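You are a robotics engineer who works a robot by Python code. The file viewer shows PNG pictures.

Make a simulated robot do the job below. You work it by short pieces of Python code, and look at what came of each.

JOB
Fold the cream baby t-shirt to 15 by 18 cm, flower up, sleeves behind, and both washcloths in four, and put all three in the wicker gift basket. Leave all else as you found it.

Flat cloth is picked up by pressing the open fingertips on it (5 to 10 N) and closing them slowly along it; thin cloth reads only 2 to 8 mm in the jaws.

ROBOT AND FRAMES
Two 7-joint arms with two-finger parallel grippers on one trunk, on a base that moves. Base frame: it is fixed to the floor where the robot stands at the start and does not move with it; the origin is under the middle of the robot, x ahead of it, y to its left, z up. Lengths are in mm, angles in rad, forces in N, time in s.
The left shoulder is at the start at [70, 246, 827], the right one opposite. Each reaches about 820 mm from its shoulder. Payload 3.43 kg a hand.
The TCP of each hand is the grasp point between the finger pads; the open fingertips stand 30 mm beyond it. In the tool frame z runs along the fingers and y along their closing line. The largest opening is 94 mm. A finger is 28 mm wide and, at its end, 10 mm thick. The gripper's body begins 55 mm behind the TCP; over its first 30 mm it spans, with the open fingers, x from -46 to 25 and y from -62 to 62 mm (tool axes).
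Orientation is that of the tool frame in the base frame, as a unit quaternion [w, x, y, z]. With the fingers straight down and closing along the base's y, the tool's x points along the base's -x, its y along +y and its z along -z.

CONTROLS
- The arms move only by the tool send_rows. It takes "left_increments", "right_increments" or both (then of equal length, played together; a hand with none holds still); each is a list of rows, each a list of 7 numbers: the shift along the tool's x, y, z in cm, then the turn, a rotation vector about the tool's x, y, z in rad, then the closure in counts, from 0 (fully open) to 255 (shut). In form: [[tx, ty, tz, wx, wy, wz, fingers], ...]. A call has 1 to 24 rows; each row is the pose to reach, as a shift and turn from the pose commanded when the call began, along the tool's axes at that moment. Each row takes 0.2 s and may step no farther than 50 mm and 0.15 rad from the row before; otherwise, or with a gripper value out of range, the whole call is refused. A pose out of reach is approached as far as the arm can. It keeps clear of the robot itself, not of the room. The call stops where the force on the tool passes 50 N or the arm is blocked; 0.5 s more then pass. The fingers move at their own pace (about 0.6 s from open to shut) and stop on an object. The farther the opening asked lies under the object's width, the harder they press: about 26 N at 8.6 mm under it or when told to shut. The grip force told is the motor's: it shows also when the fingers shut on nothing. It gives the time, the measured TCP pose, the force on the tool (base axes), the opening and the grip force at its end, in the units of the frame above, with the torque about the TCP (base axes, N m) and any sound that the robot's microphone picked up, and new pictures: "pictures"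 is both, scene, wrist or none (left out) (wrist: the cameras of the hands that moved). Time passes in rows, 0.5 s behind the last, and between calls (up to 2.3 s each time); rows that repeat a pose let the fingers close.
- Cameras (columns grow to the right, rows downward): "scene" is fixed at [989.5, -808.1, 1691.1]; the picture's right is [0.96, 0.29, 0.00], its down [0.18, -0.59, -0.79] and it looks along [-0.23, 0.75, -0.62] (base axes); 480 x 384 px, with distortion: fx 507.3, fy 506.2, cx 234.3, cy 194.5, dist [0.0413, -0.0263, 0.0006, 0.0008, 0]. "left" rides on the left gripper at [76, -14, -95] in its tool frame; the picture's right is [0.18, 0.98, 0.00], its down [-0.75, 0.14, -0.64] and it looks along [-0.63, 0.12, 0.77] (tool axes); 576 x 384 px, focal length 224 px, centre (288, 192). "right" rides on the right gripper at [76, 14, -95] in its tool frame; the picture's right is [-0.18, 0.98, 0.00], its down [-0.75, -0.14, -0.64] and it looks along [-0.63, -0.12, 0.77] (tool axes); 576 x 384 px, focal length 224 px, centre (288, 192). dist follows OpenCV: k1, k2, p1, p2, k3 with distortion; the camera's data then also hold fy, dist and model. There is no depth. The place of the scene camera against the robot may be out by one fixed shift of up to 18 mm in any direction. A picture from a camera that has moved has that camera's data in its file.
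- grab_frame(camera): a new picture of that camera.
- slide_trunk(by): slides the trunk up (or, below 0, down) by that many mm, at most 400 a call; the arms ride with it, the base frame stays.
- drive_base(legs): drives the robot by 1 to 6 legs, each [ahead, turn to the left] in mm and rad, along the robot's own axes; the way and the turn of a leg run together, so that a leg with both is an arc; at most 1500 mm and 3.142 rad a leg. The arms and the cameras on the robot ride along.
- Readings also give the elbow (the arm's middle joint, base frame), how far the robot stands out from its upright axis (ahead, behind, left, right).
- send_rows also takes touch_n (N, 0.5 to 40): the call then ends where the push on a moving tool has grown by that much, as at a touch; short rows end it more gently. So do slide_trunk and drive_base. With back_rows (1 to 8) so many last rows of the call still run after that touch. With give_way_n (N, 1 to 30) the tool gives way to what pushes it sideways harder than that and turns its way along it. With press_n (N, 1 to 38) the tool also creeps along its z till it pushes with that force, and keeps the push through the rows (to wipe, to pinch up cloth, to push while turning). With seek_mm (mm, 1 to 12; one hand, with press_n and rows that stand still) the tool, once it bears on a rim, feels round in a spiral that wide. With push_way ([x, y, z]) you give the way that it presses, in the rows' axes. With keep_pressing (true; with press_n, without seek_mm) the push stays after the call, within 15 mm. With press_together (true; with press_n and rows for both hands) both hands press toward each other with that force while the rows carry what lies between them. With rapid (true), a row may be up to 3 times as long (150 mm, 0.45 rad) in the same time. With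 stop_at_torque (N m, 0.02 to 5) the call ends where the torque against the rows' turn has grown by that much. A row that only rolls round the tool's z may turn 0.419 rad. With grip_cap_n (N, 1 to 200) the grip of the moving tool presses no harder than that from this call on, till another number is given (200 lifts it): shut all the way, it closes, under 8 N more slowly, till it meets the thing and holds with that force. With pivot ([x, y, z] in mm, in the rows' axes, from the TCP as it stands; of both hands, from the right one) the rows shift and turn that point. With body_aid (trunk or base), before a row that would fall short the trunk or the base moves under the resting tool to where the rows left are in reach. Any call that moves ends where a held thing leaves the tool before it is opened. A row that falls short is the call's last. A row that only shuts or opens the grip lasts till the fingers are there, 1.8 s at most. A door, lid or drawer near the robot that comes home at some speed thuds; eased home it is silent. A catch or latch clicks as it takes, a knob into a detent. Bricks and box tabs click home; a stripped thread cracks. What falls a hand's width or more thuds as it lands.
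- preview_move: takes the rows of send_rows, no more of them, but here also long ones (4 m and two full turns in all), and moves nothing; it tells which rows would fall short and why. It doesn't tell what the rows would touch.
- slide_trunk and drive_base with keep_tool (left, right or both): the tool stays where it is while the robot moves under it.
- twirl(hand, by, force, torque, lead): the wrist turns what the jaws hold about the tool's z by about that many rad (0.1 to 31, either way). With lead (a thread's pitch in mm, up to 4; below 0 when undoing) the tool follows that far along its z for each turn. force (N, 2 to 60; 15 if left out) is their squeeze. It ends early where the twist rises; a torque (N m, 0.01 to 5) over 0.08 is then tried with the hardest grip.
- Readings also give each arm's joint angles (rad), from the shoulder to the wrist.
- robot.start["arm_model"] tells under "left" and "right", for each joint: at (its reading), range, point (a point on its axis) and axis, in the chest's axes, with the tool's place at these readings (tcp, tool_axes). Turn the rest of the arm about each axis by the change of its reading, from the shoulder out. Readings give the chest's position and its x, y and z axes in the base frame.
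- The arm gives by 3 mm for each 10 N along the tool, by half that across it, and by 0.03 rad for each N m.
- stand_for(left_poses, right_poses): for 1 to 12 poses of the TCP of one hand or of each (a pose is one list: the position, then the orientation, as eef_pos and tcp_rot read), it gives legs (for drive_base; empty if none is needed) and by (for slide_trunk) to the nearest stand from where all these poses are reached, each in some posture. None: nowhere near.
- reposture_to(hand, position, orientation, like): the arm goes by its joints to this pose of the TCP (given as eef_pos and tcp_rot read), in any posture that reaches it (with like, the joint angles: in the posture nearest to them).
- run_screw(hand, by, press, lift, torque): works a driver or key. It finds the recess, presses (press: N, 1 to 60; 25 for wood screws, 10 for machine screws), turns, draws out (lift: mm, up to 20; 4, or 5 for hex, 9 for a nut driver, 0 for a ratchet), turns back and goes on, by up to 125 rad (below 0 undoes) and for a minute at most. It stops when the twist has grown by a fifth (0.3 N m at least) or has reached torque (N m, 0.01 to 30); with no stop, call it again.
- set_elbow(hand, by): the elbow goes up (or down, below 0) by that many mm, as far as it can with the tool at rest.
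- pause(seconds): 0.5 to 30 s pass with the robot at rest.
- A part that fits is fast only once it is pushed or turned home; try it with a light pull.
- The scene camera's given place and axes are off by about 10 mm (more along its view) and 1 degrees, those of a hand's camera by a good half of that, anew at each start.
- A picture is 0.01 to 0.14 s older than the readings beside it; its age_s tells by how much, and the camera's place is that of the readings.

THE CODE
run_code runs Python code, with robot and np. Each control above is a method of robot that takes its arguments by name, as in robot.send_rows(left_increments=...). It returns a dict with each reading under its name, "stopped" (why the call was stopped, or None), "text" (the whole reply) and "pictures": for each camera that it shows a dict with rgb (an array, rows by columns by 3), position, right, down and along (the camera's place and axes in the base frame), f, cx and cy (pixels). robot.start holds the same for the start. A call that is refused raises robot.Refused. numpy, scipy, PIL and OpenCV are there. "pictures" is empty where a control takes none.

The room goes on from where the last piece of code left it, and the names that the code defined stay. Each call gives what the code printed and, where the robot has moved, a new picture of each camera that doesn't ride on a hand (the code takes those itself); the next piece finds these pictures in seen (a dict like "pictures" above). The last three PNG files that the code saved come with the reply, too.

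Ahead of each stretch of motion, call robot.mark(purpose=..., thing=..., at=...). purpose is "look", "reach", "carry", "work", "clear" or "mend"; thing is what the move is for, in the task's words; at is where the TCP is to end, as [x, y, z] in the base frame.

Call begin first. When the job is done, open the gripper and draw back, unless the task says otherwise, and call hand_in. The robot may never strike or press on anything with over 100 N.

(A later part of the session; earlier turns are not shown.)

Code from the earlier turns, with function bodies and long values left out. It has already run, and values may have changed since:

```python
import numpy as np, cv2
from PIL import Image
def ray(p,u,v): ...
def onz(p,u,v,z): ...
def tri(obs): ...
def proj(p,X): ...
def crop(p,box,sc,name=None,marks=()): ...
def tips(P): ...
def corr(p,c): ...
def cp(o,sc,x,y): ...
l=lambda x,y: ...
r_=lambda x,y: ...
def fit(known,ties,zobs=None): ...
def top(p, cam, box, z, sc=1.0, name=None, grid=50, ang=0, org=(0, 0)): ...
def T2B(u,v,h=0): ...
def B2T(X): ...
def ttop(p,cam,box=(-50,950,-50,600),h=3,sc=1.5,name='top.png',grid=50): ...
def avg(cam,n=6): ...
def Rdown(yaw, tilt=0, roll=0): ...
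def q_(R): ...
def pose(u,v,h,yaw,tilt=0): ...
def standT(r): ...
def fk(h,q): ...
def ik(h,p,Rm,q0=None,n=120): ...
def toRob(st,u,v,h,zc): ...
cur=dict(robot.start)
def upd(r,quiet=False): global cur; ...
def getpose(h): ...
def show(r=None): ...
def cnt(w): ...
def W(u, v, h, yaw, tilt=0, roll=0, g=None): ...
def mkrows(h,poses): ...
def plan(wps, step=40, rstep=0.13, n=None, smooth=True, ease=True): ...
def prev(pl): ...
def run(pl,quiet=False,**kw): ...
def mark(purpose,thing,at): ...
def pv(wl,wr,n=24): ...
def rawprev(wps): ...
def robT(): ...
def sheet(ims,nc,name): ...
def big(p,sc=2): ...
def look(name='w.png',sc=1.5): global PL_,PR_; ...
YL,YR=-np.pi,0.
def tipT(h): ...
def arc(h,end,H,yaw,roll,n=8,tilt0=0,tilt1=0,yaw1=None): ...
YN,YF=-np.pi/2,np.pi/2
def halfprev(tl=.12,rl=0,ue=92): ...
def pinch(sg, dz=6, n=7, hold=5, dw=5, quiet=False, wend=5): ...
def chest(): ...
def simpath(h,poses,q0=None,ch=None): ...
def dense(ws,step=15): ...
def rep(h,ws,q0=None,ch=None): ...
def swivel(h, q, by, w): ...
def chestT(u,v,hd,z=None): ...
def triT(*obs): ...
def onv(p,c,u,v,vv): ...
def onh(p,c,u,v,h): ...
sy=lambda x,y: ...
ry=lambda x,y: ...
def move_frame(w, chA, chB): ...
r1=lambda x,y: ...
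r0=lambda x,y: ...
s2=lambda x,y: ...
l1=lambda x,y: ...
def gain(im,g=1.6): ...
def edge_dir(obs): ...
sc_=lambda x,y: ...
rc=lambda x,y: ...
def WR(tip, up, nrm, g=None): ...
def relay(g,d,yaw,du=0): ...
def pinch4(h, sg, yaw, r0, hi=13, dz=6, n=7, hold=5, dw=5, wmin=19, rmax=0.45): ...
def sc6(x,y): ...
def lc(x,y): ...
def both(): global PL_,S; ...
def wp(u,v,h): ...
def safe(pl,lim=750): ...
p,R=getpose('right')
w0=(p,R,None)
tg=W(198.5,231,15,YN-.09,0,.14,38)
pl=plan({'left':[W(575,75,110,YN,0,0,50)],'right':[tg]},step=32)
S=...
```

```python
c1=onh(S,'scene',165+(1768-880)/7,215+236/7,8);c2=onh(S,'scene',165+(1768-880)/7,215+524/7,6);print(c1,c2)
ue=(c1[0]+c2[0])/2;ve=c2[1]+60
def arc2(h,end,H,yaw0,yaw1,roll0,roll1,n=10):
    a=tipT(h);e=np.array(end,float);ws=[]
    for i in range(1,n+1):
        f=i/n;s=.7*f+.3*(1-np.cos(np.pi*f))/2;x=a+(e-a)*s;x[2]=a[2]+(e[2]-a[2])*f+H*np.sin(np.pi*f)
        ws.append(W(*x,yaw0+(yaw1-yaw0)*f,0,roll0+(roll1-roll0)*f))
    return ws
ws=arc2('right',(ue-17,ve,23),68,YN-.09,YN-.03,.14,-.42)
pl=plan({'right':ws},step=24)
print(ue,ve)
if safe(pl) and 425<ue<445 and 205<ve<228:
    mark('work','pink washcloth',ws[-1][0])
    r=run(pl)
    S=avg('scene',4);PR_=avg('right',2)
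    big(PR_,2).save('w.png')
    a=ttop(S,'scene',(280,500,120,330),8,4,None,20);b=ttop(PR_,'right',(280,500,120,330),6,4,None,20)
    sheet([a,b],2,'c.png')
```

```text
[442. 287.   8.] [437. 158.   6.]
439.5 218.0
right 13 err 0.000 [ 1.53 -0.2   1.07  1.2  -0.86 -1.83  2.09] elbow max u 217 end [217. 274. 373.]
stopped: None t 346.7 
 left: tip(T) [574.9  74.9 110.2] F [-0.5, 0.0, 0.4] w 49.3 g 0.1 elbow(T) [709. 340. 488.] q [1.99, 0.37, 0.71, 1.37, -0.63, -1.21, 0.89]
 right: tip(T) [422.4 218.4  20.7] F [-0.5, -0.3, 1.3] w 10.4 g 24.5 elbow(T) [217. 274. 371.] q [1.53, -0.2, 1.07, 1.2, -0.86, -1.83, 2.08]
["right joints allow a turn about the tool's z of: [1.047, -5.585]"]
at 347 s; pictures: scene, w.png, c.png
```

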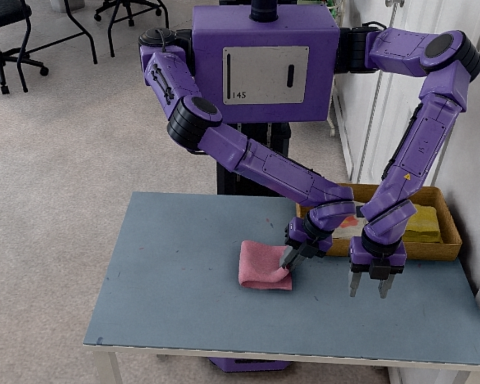

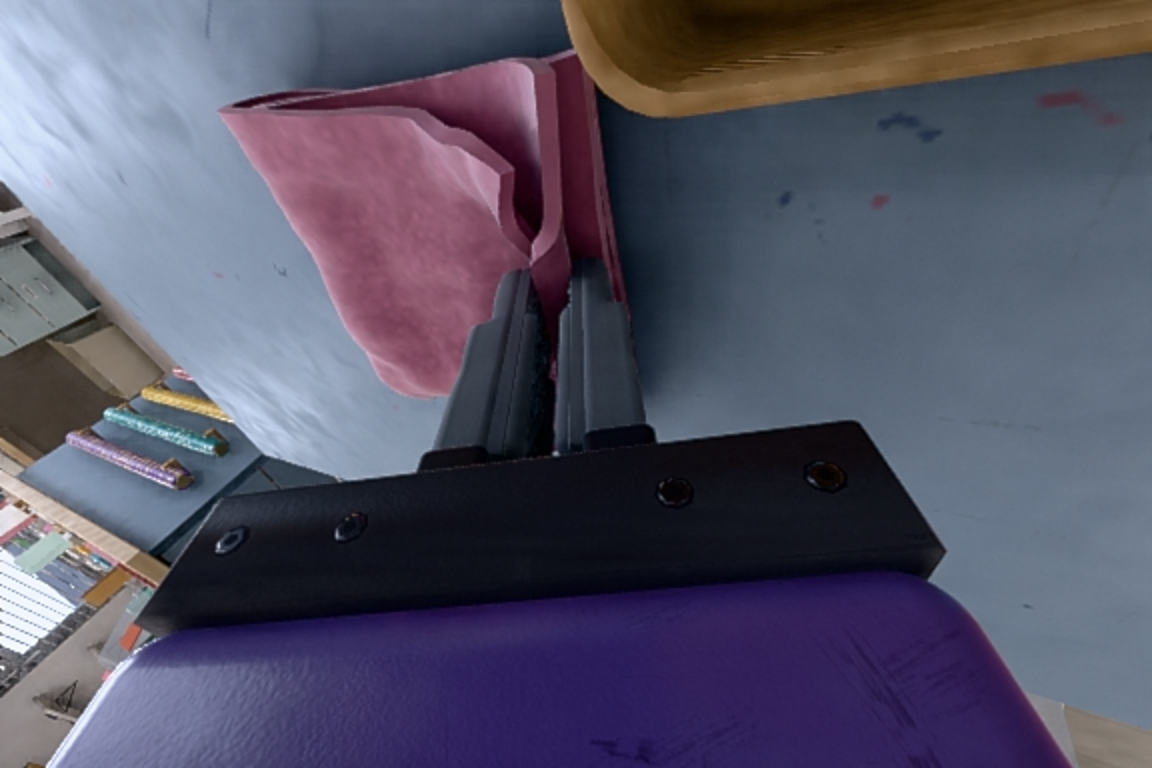

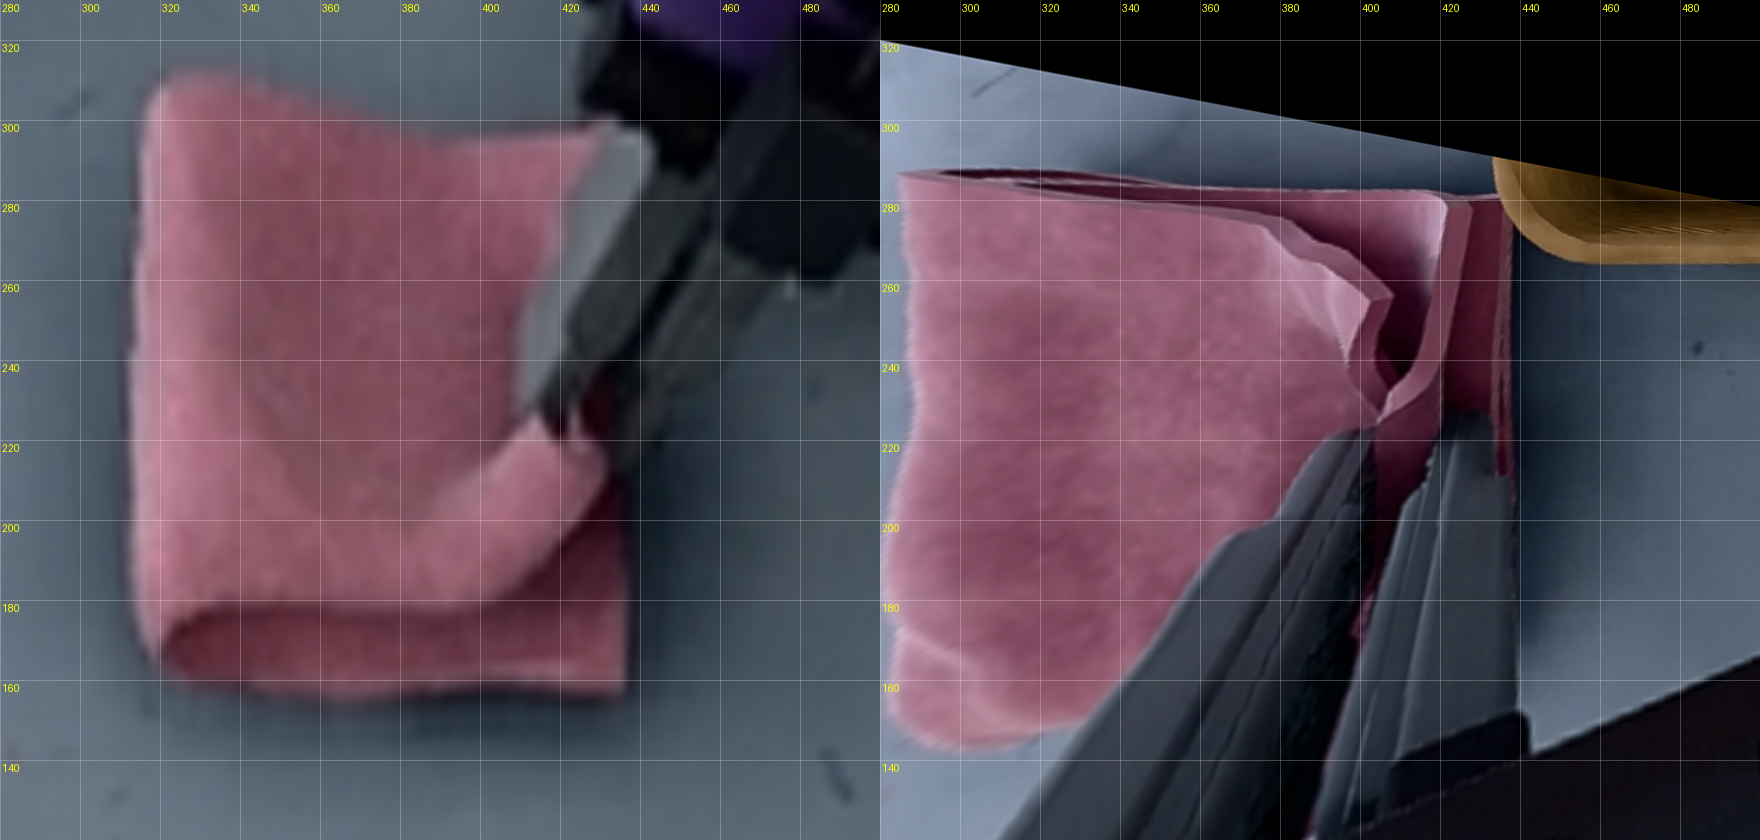

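```python
y=YN-.03
ws=[W(427,218,20,y,0,-.42,0),W(431,218,20,y,0,-.35,15),W(446,218,20,y,0,-.1,44),W(455,218,21,y,0,-.05,44)]
r=run(plan({'right':ws},step=8,rstep=.09),True)
ws=[W(456,218,55,y,0,-.05,46),W(380,220,110,YN,0,0,46),W(130,235,150,YN,0,0,60)]
mark('clear','pink washcloth',ws[-1][0])
pl=plan({'right':ws},step=40)
if safe(pl): r=run(pl)
S=avg('scene',6);look()
a=ttop(S,'scene',(280,500,120,330),12,4,None,20)
im2=Image.fromarray(S['rgb'][215:315,200:340]).resize((980,700),Image.BICUBIC)
im=Image.new('RGB',(1860,840));im.paste(a,(0,0));im.paste(im2,(880,0));im.save('c.png')
```

```text
right 11 err 0.000 [ 1.91  1.29  1.14  2.31 -1.05 -1.72  1.63] elbow max u 155 end [-153.  410.  416.]
stopped: None t 351.3 
 left: tip(T) [575.1  74.8 110.1] F [0.0, -1.0, 0.1] w 49.3 g 0.0 elbow(T) [711. 339. 486.] q [1.98, 0.37, 0.72, 1.37, -0.64, -1.22, 0.9]
 right: tip(T) [130.7 235.9 150.2] F [-0.5, -0.2, 0.0] w 59.8 g 0.0 elbow(T) [-154.  411.  417.] q [1.89, 1.3, 1.15, 2.32, -1.06, -1.71, 1.63]
["right joints allow a turn about the tool's z of: [1.396, -4.712]"]
at 351 s; pictures: scene, w.png, c.png
```

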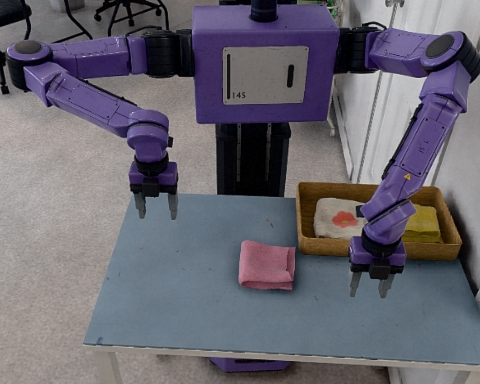

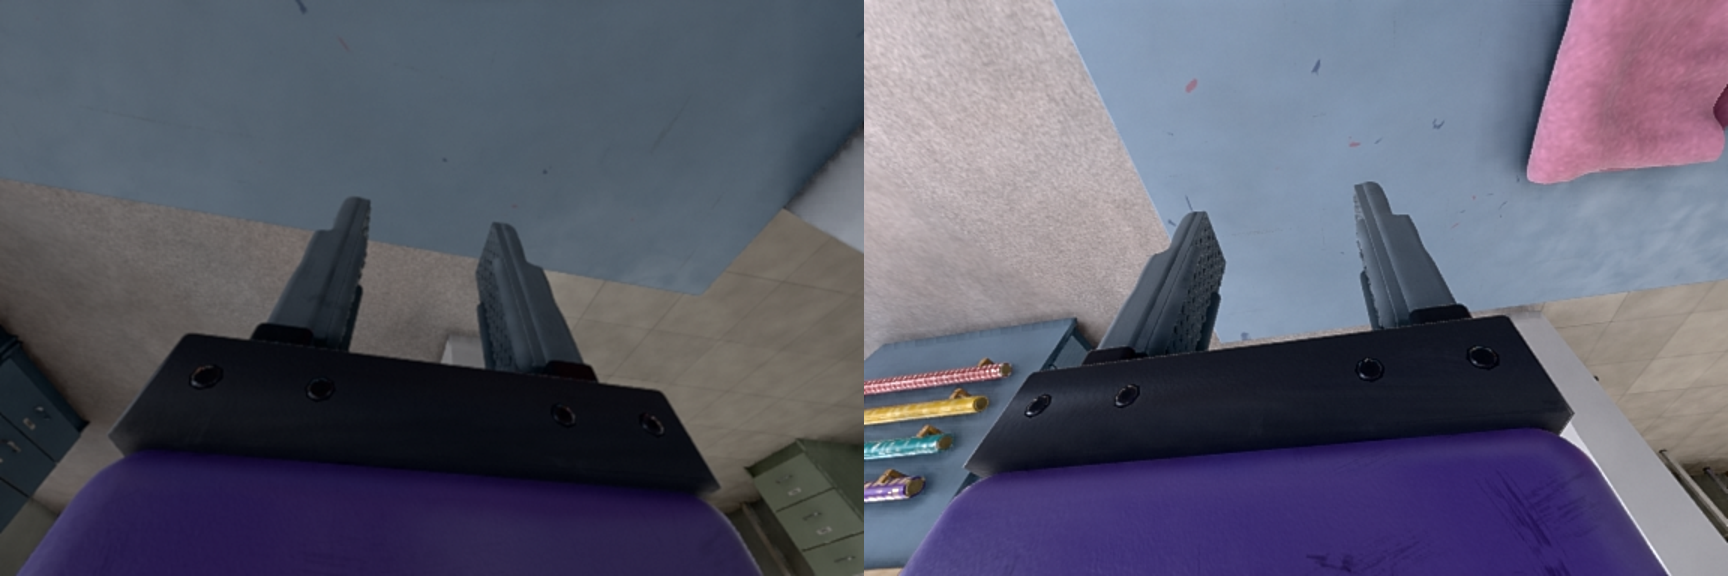

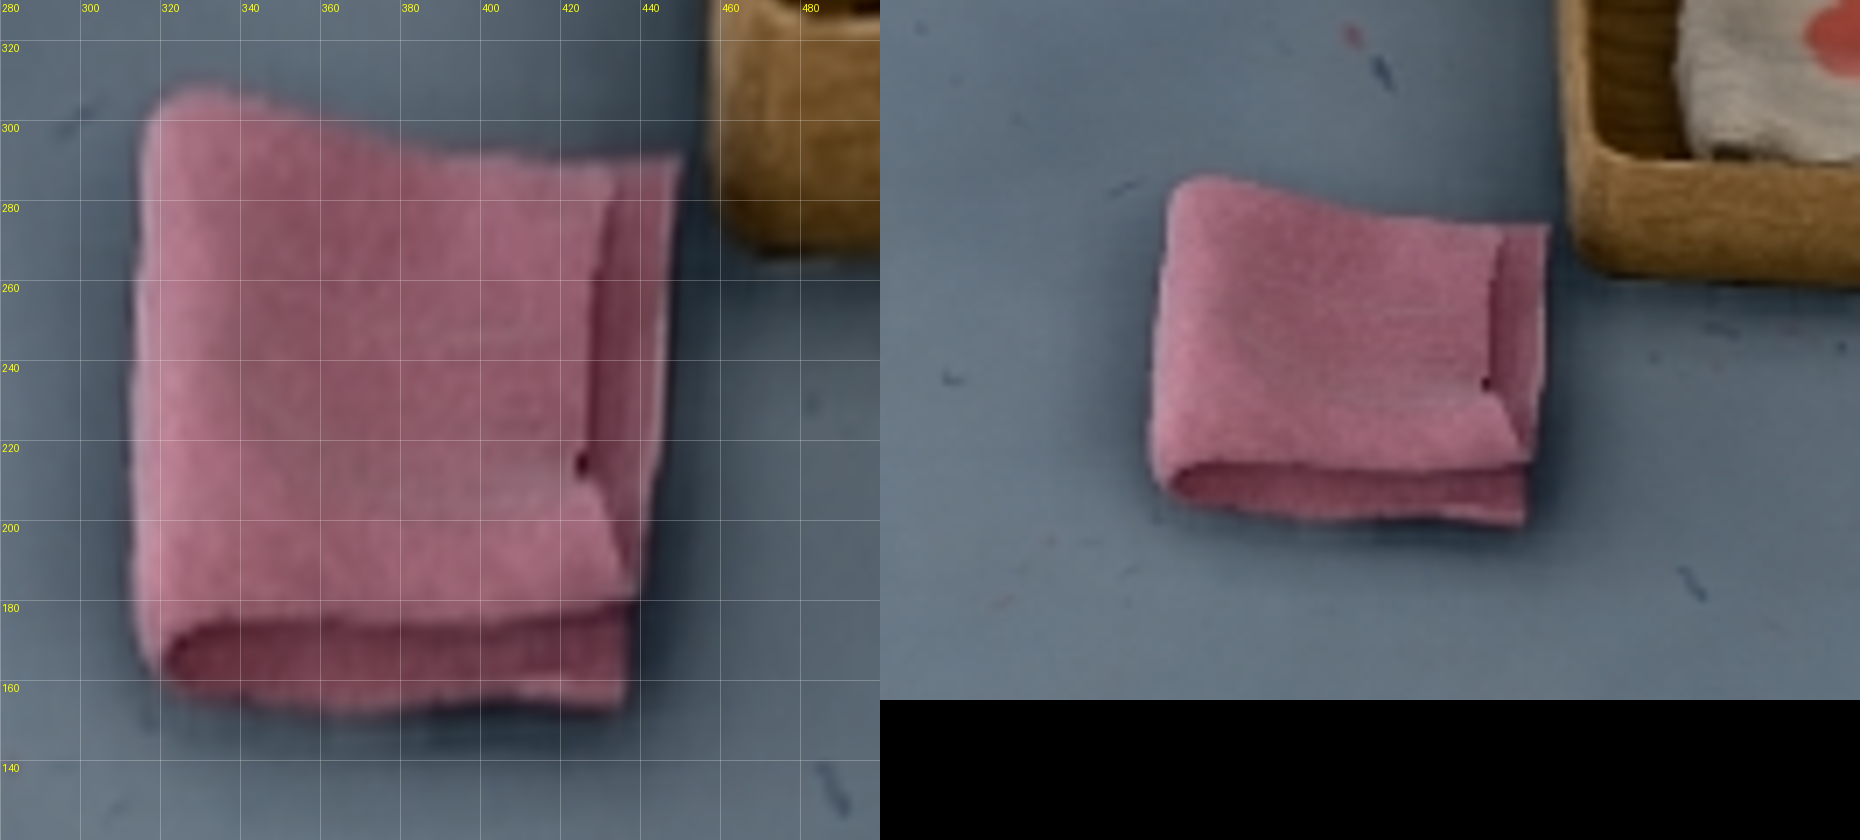

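```python
tg=W(324,221,65,YN,0,.2,44)
pl=plan({'left':[W(430,170,100,YN,0,.1,46),tg],'right':[W(70,225,155,YN,0,0,70),W(30,220,160,YN,0,0,80)]},step=38)
if safe(pl):
    mark('reach','pink washcloth',W(326,221,15,YN,0,.2)[0])
    r=run(pl)
    PL_=avg('left',3);S=avg('scene',3)
    gain(big(PL_,2),1.3).save('w.png')
    gain(ttop(PL_,'left',(270,480,120,330),15,4,None,20),1.3).save('c.png')
```

```text
left 10 err 0.000 [ 2.04 -0.32  0.79  1.49 -0.6  -1.17  1.58] elbow max u 704 end [511. 333. 498.]
right 10 err 0.001 [ 1.93  1.58  1.16  2.23 -1.02 -1.86  1.35] elbow max u -156 end [-179.  483.  394.]
stopped: None t 353.9 
 left: tip(T) [324.1 221.1  65.3] F [-1.0, -0.7, 0.3] w 43.2 g 0.1 elbow(T) [523. 326. 488.] q [1.99, -0.27, 0.84, 1.49, -0.67, -1.22, 1.63]
 right: tip(T) [ 29.1 220.5 160.5] F [0.2, -0.5, 0.2] w 78.8 g 0.1 elbow(T) [-179.  483.  393.] q [1.95, 1.58, 1.14, 2.23, -1.01, -1.86, 1.36]
["left joints allow a turn about the tool's z of: [5.061, -0.524]", "right joints allow a turn about the tool's z of: [1.571, -4.363]"]
at 354 s; pictures: scene, w.png, c.png
```

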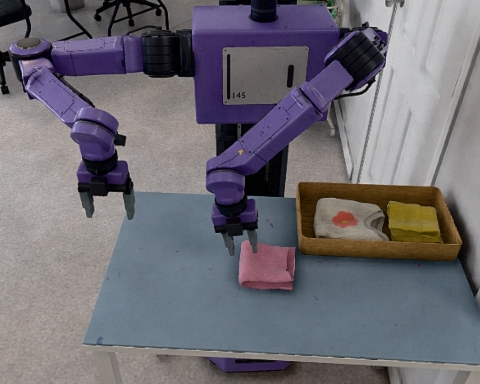

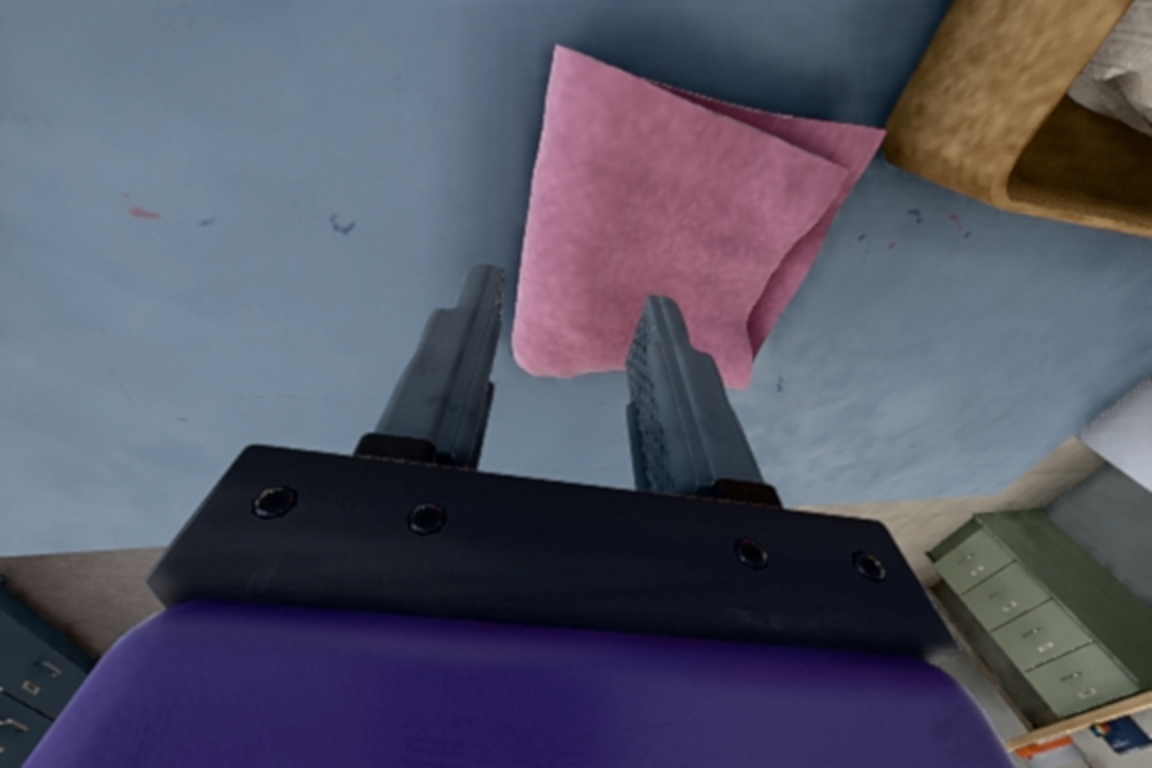

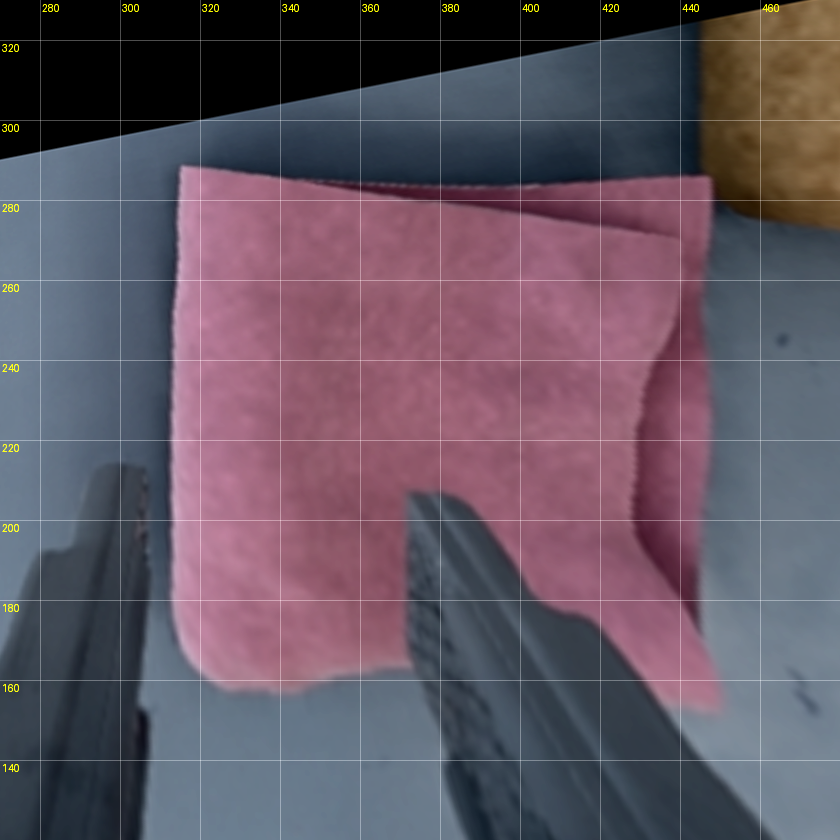

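```python
r=run(plan({'left':[W(324,222,17,YN-.015,0,.2,44)]},step=22),True)
r=pinch4('left',+1,YN-.015,.2,hi=10.5,dz=6,n=6,hold=4,rmax=.3)
PL_=avg('left',2);S=avg('scene',3)
im1=gain(Image.fromarray(PL_['rgb'][0:240,190:430]).resize((880,880),Image.BICUBIC),1.3)
im2=Image.fromarray(S['rgb'][215:315,200:340]).resize((980,700),Image.BICUBIC)
im=Image.new('RGB',(1860,880));im.paste(im1,(0,0));im.paste(im2,(880,0));im.save('c.png')
```

```text
stopped: None t 358.5 
 left: tip(T) [340.7 222.6  12.5] F [-2.7, 0.1, 6.1] w 10.1 g 25.9 elbow(T) [516. 315. 438.] q [1.81, -0.31, 0.8, 1.39, -0.8, -1.32, 1.71]
 right: tip(T) [ 28.9 221.  160.8] F [-0.1, -0.7, 0.2] w 78.8 g 0.1 elbow(T) [-179.  483.  393.] q [1.95, 1.58, 1.14, 2.23, -1.01, -1.86, 1.36]
at 359 s; pictures: scene, c.png
```

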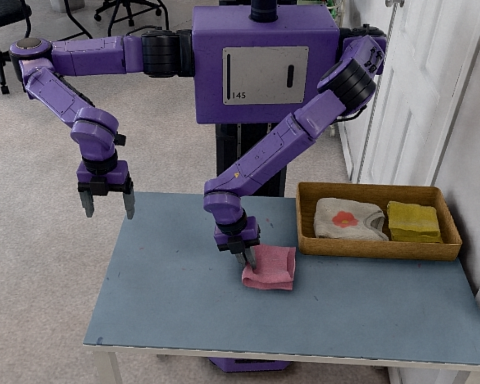

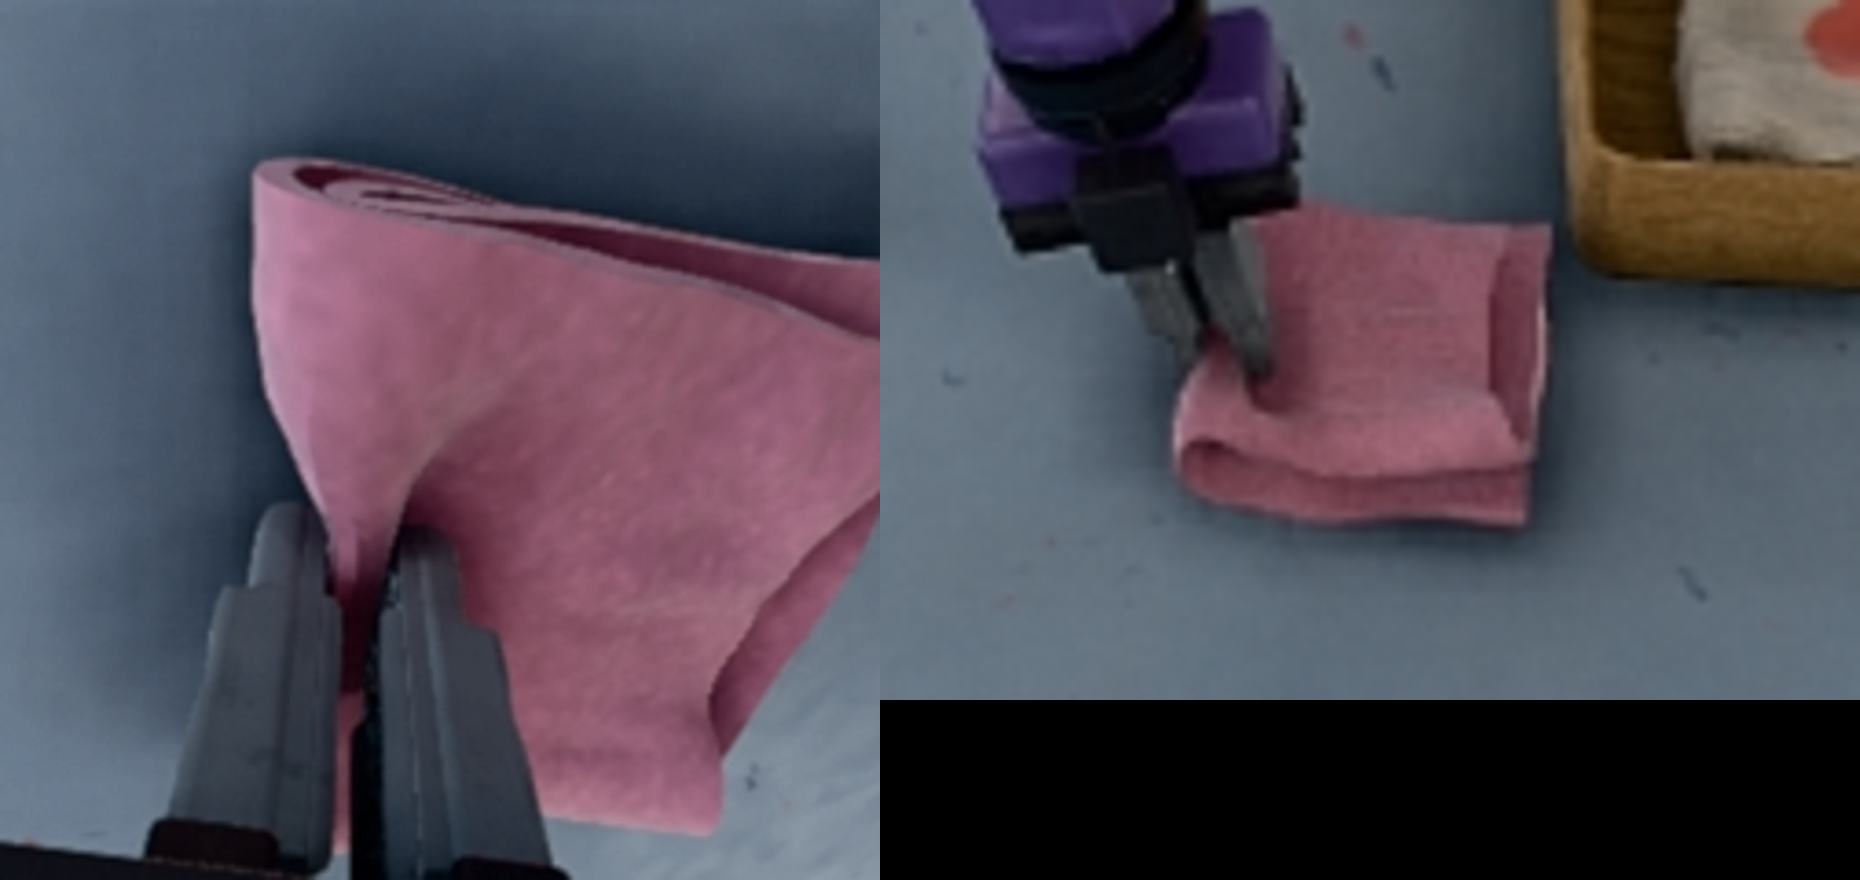

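```python
ws=[W(352,222,70,YN,0,.22),W(385,222,140,YN,0,.12),W(405,225,200,YN+.05,0,.05)]
pl=plan({'left':ws},step=26)
if safe(pl):
    mark('carry','pink washcloth',W(757,355,47,YR,0,.4)[0])
    r=run(pl)
p,R=getpose('left');w0=(p,R,None)
route=[W(590,265,205,YN/2,0,.22),W(742,385,200,YR,0,.45),W(757,430,150,YR,0,.45),W(757,355,47,YR,0,.42),W(757,335,47,YR,0,.1),W(745,320,130,YR,0,.15)]
for by in (50,70,90):
    q,dz=swivel('left',cur['left_joint angles'],by,w0);print(by,round(dz),q)
    rep('left',[w0]+route,q)
PL_=avg('left',1);S=avg('scene',2)
im1=gain(Image.fromarray(PL_['rgb'][0:240,170:410]).resize((880,880),Image.BICUBIC),1.3)
im2=Image.fromarray(S['rgb'][160:280,210:350]).resize((980,840),Image.BICUBIC)
im=Image.new('RGB',(1860,880));im.paste(im1,(0,0));im.paste(im2,(880,0));im.save('c.png')
```

```text
left 10 err 0.002 [ 2.23  0.25  1.    1.87 -0.64 -1.35  1.62] elbow max u 667 end [667. 362. 559.]
stopped: None t 361.2 
 left: tip(T) [405.3 225.  198.2] F [0.2, -0.7, 0.0] w 9.0 g 23.9 elbow(T) [670. 359. 554.] q [2.21, 0.26, 1.02, 1.87, -0.66, -1.36, 1.64]
 right: tip(T) [ 28.9 220.4 160.7] F [-0.1, -0.5, 0.3] w 78.8 g 0.0 elbow(T) [-179.  483.  394.] q [1.95, 1.58, 1.14, 2.23, -1.01, -1.86, 1.36]
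["left joints allow a turn about the tool's z of: [5.585, -2.094]"]
50 51 [ 2.44  0.08  0.8   1.87 -0.42 -1.12  1.38]
[590. 265. 205.] q [ 2.7   0.27  0.37  2.1  -0.3  -1.17  1.7 ] err 0.001 elbow [677. 454. 639.] max u 677
[742. 385. 200.] q [ 2.9   0.38 -0.25  2.21 -0.16 -1.3   1.91] err 0.002 elbow [719. 513. 648.] max u 719
[757. 430. 150.] q [ 2.86  0.44 -0.37  2.32 -0.37 -1.08  1.86] err 0.002 elbow [738. 507. 636.] max u 738
[757. 355.  47.] q [ 2.35  0.51 -0.12  1.98 -0.43 -0.92  1.9 ] err 0.002 elbow [761. 409. 551.] max u 761
[757. 335.  47.] q [ 2.5   0.52 -0.25  2.17 -0.7  -0.48  1.87] err 0.002 elbow [762. 437. 578.] max u 764
[745. 320. 130.] q [ 2.76  0.5  -0.21  2.18 -0.47 -0.83  1.89] err 0.001 elbow [751. 486. 619.] max u 761
70 70 [ 2.56 -0.05  0.69  1.87 -0.22 -1.01  1.18]
[590. 265. 205.] q [ 2.77  0.08  0.27  2.1  -0.1  -1.07  1.48] err 0.001 elbow [624. 461. 655.] max u 624
[742. 385. 200.] q [ 2.84  0.18 -0.31  2.21  0.03 -1.21  1.68] err 0.001 elbow [666. 488. 659.] max u 666
[757. 430. 150.] q [ 2.77  0.23 -0.41  2.32 -0.14 -0.96  1.6 ] err 0.001 elbow [686. 473. 646.] max u 686
[757. 355.  47.] q [ 2.31  0.31 -0.21  1.98 -0.15 -0.82  1.64] err 0.002 elbow [713. 381. 560.] max u 713
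[757. 335.  47.] q [ 2.45  0.36 -0.29  2.17 -0.32 -0.38  1.52] err 0.001 elbow [725. 412. 585.] max u 725
[745. 320. 130.] q [ 2.7   0.29 -0.27  2.18 -0.17 -0.72  1.6 ] err 0.001 elbow [701. 459. 633.] max u 721
90 82 [ 2.71 -0.25  0.56  1.87  0.15 -0.93  0.87]
[590. 265. 205.] q [ 2.82 -0.19  0.15  2.1   0.26 -1.01  1.15] err 0.001 elbow [548. 470. 656.] max u 548
[742. 385. 200.] q [ 2.74 -0.09 -0.41  2.21  0.34 -1.17  1.37] err 0.001 elbow [596. 453. 652.] max u 596
[757. 430. 150.] q [ 2.65 -0.02 -0.47  2.32  0.23 -0.9   1.24] err 0.001 elbow [621. 433. 639.] max u 621
[757. 355.  47.] q [ 2.25  0.08 -0.33  1.98  0.27 -0.78  1.3 ] err 0.002 elbow [653. 354. 554.] max u 653
[757. 335.  47.] q [ 2.4   0.21 -0.34  2.17  0.18 -0.35  1.07] err 0.001 elbow [687. 390. 585.] max u 687
[745. 320. 130.] q [ 2.63  0.06 -0.35  2.18  0.27 -0.68  1.22] err 0.001 elbow [642. 430. 634.] max u 680
at 362 s; pictures: scene, c.png
```

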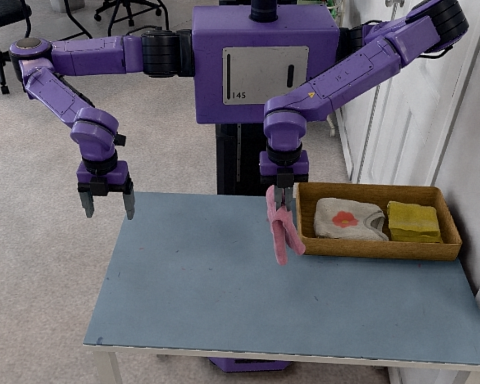

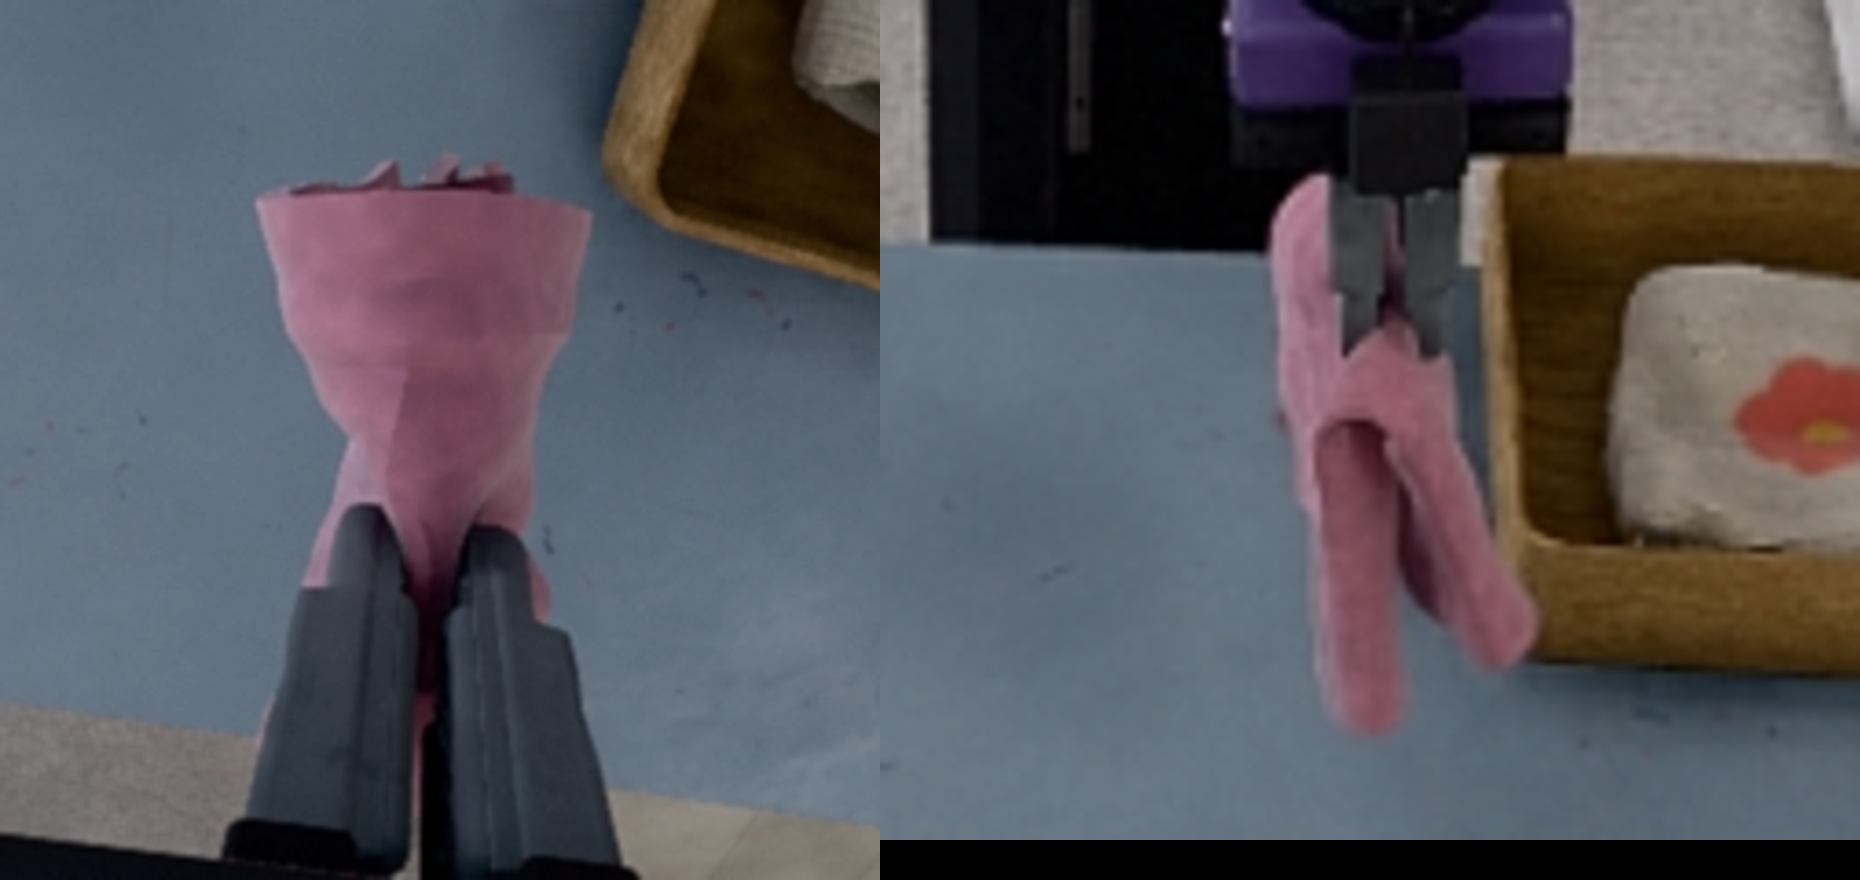

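```python
print([tuple(onh(S,'scene',280,265.4,h)) for h in (70,85,100)])
r=upd(robot.set_elbow(hand='left',by=75))
pl=plan({'left':[W(590,265,208,YN/2,0,.22),W(742,385,205,YR-.08,0,.45),W(756,430,168,YR-.05,0,.45)]},step=30,rstep=.11)
if safe(pl):
    r=run(pl)
    PL_=avg('left',1);S=avg('scene',2)
    gain(big(PL_,2),1.4).save('w.png')
    Image.fromarray(S['rgb'][115:265,330:480]).resize((900,900),Image.BICUBIC).save('c.png')
```

```text
[(np.float64(406.0), np.float64(172.0), np.float64(70.0)), (np.float64(405.0), np.float64(158.0), np.float64(85.0)), (np.float64(404.0), np.float64(145.0), np.float64(100.0))]
stopped: None t 363.8 
 left: tip(T) [405.5 224.5 197.6] F [0.1, 0.0, 0.0] w 9.0 g 24.3 elbow(T) [577. 414. 626.] q [2.57, -0.06, 0.68, 1.87, -0.2, -1.0, 1.16]
 right: tip(T) [ 29.3 220.3 160.7] F [-0.2, -0.8, 0.6] w 78.8 g 0.0 elbow(T) [-179.  483.  394.] q [1.95, 1.58, 1.14, 2.23, -1.01, -1.86, 1.36]
left 18 err 0.002 [ 2.83  0.19 -0.4   2.34 -0.11 -1.01  1.56] elbow max u 674 end [674. 486. 656.]
stopped: None t 368.0 
 left: tip(T) [755.3 429.8 168.1] F [1.3, -0.4, 0.0] w 8.6 g 22.2 elbow(T) [673. 485. 655.] q [2.82, 0.18, -0.4, 2.34, -0.1, -1.01, 1.56]
 right: tip(T) [ 29.  220.5 160.6] F [-0.4, -0.6, 0.7] w 78.8 g 0.0 elbow(T) [-179.  483.  393.] q [1.95, 1.58, 1.14, 2.23, -1.01, -1.86, 1.36]
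["left joints allow a turn about the tool's z of: [4.887, -1.92]"]
at 368 s; pictures: scene, w.png, c.png
```

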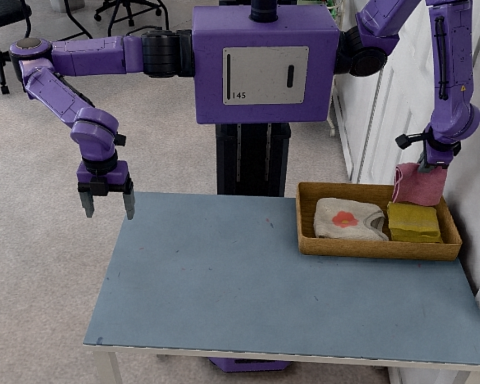

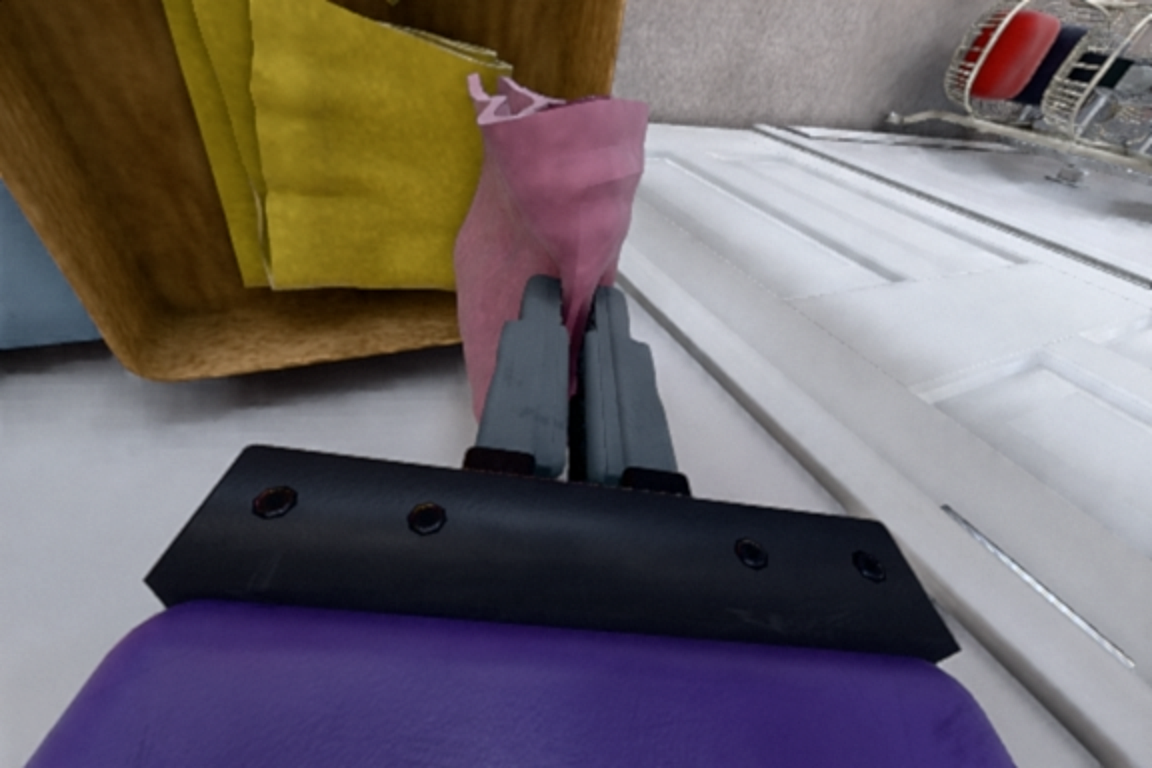

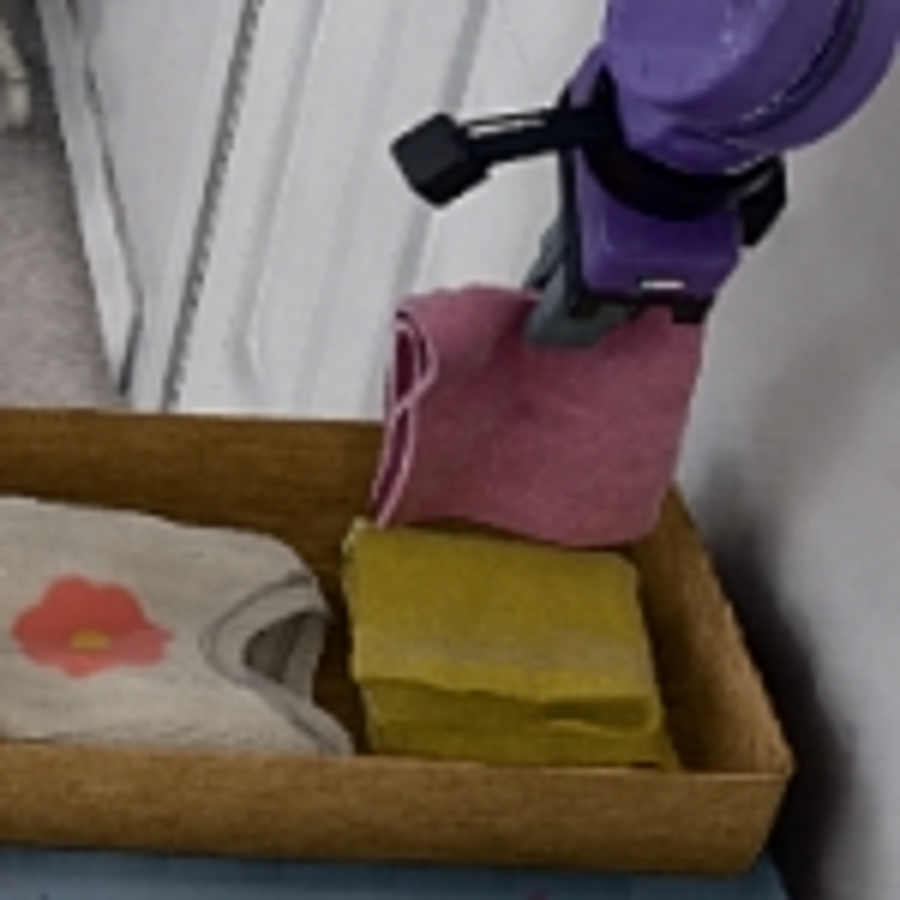

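```python
def sc6(x,y): return (S,'scene',330+x/6,115+y/6)
print('-u corner',triT(lc(472,76),sc6(385,528)))
for yy in (220,250,280): print('low point',triT(lc(456,yy),sc6(590,548)))
print('2nd corner',triT(lc(503,78),sc6(375,505)))
print('yellow spine -u',triT(lc(513,68),sc6(358,520)))
```

```text
-u corner (array([711., 433.,  47.]), [1.3, 1.3])
low point (array([787., 425.,  43.]), [12.0, 12.0])
low point (array([794., 425.,  44.]), [4.3, 4.3])
low point (array([800., 422.,  50.]), [3.6, 3.6])
2nd corner (array([710., 446.,  48.]), [0.6, 0.6])
yellow spine -u (array([708., 457.,  30.]), [0.7, 0.7])
at 368 s; pictures: none, as the robot has not moved
```

```python
y=YR-.06
ws=[W(758,449,157,y,0,.45),W(758,441,141,y,0,.45),W(757,415,122,y,0,.45),W(755,385,95,y,0,.45),W(754,362,68,y,0,.45),W(753,349,48,y,0,.45)]
pl=plan({'left':ws},step=17)
if safe(pl):
    r=run(pl)
    both()
```

```text
left 12 err 0.002 [ 2.29  0.27 -0.19  1.96 -0.12 -0.86  1.62] elbow max u 702 end [702. 373. 556.]
stopped: None t 371.3 
 left: tip(T) [753.9 349.3  48.2] F [1.0, 0.5, 0.2] w 8.6 g 22.3 elbow(T) [700. 373. 557.] q [2.29, 0.26, -0.2, 1.96, -0.1, -0.85, 1.6]
 right: tip(T) [ 29.2 220.6 160.8] F [-0.6, -0.4, 0.5] w 78.8 g 0.1 elbow(T) [-179.  483.  394.] q [1.95, 1.58, 1.14, 2.23, -1.01, -1.86, 1.36]
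["left joints allow a turn about the tool's z of: [5.585, -2.094]"]
at 371 s; pictures: scene, w.png, c.png
```

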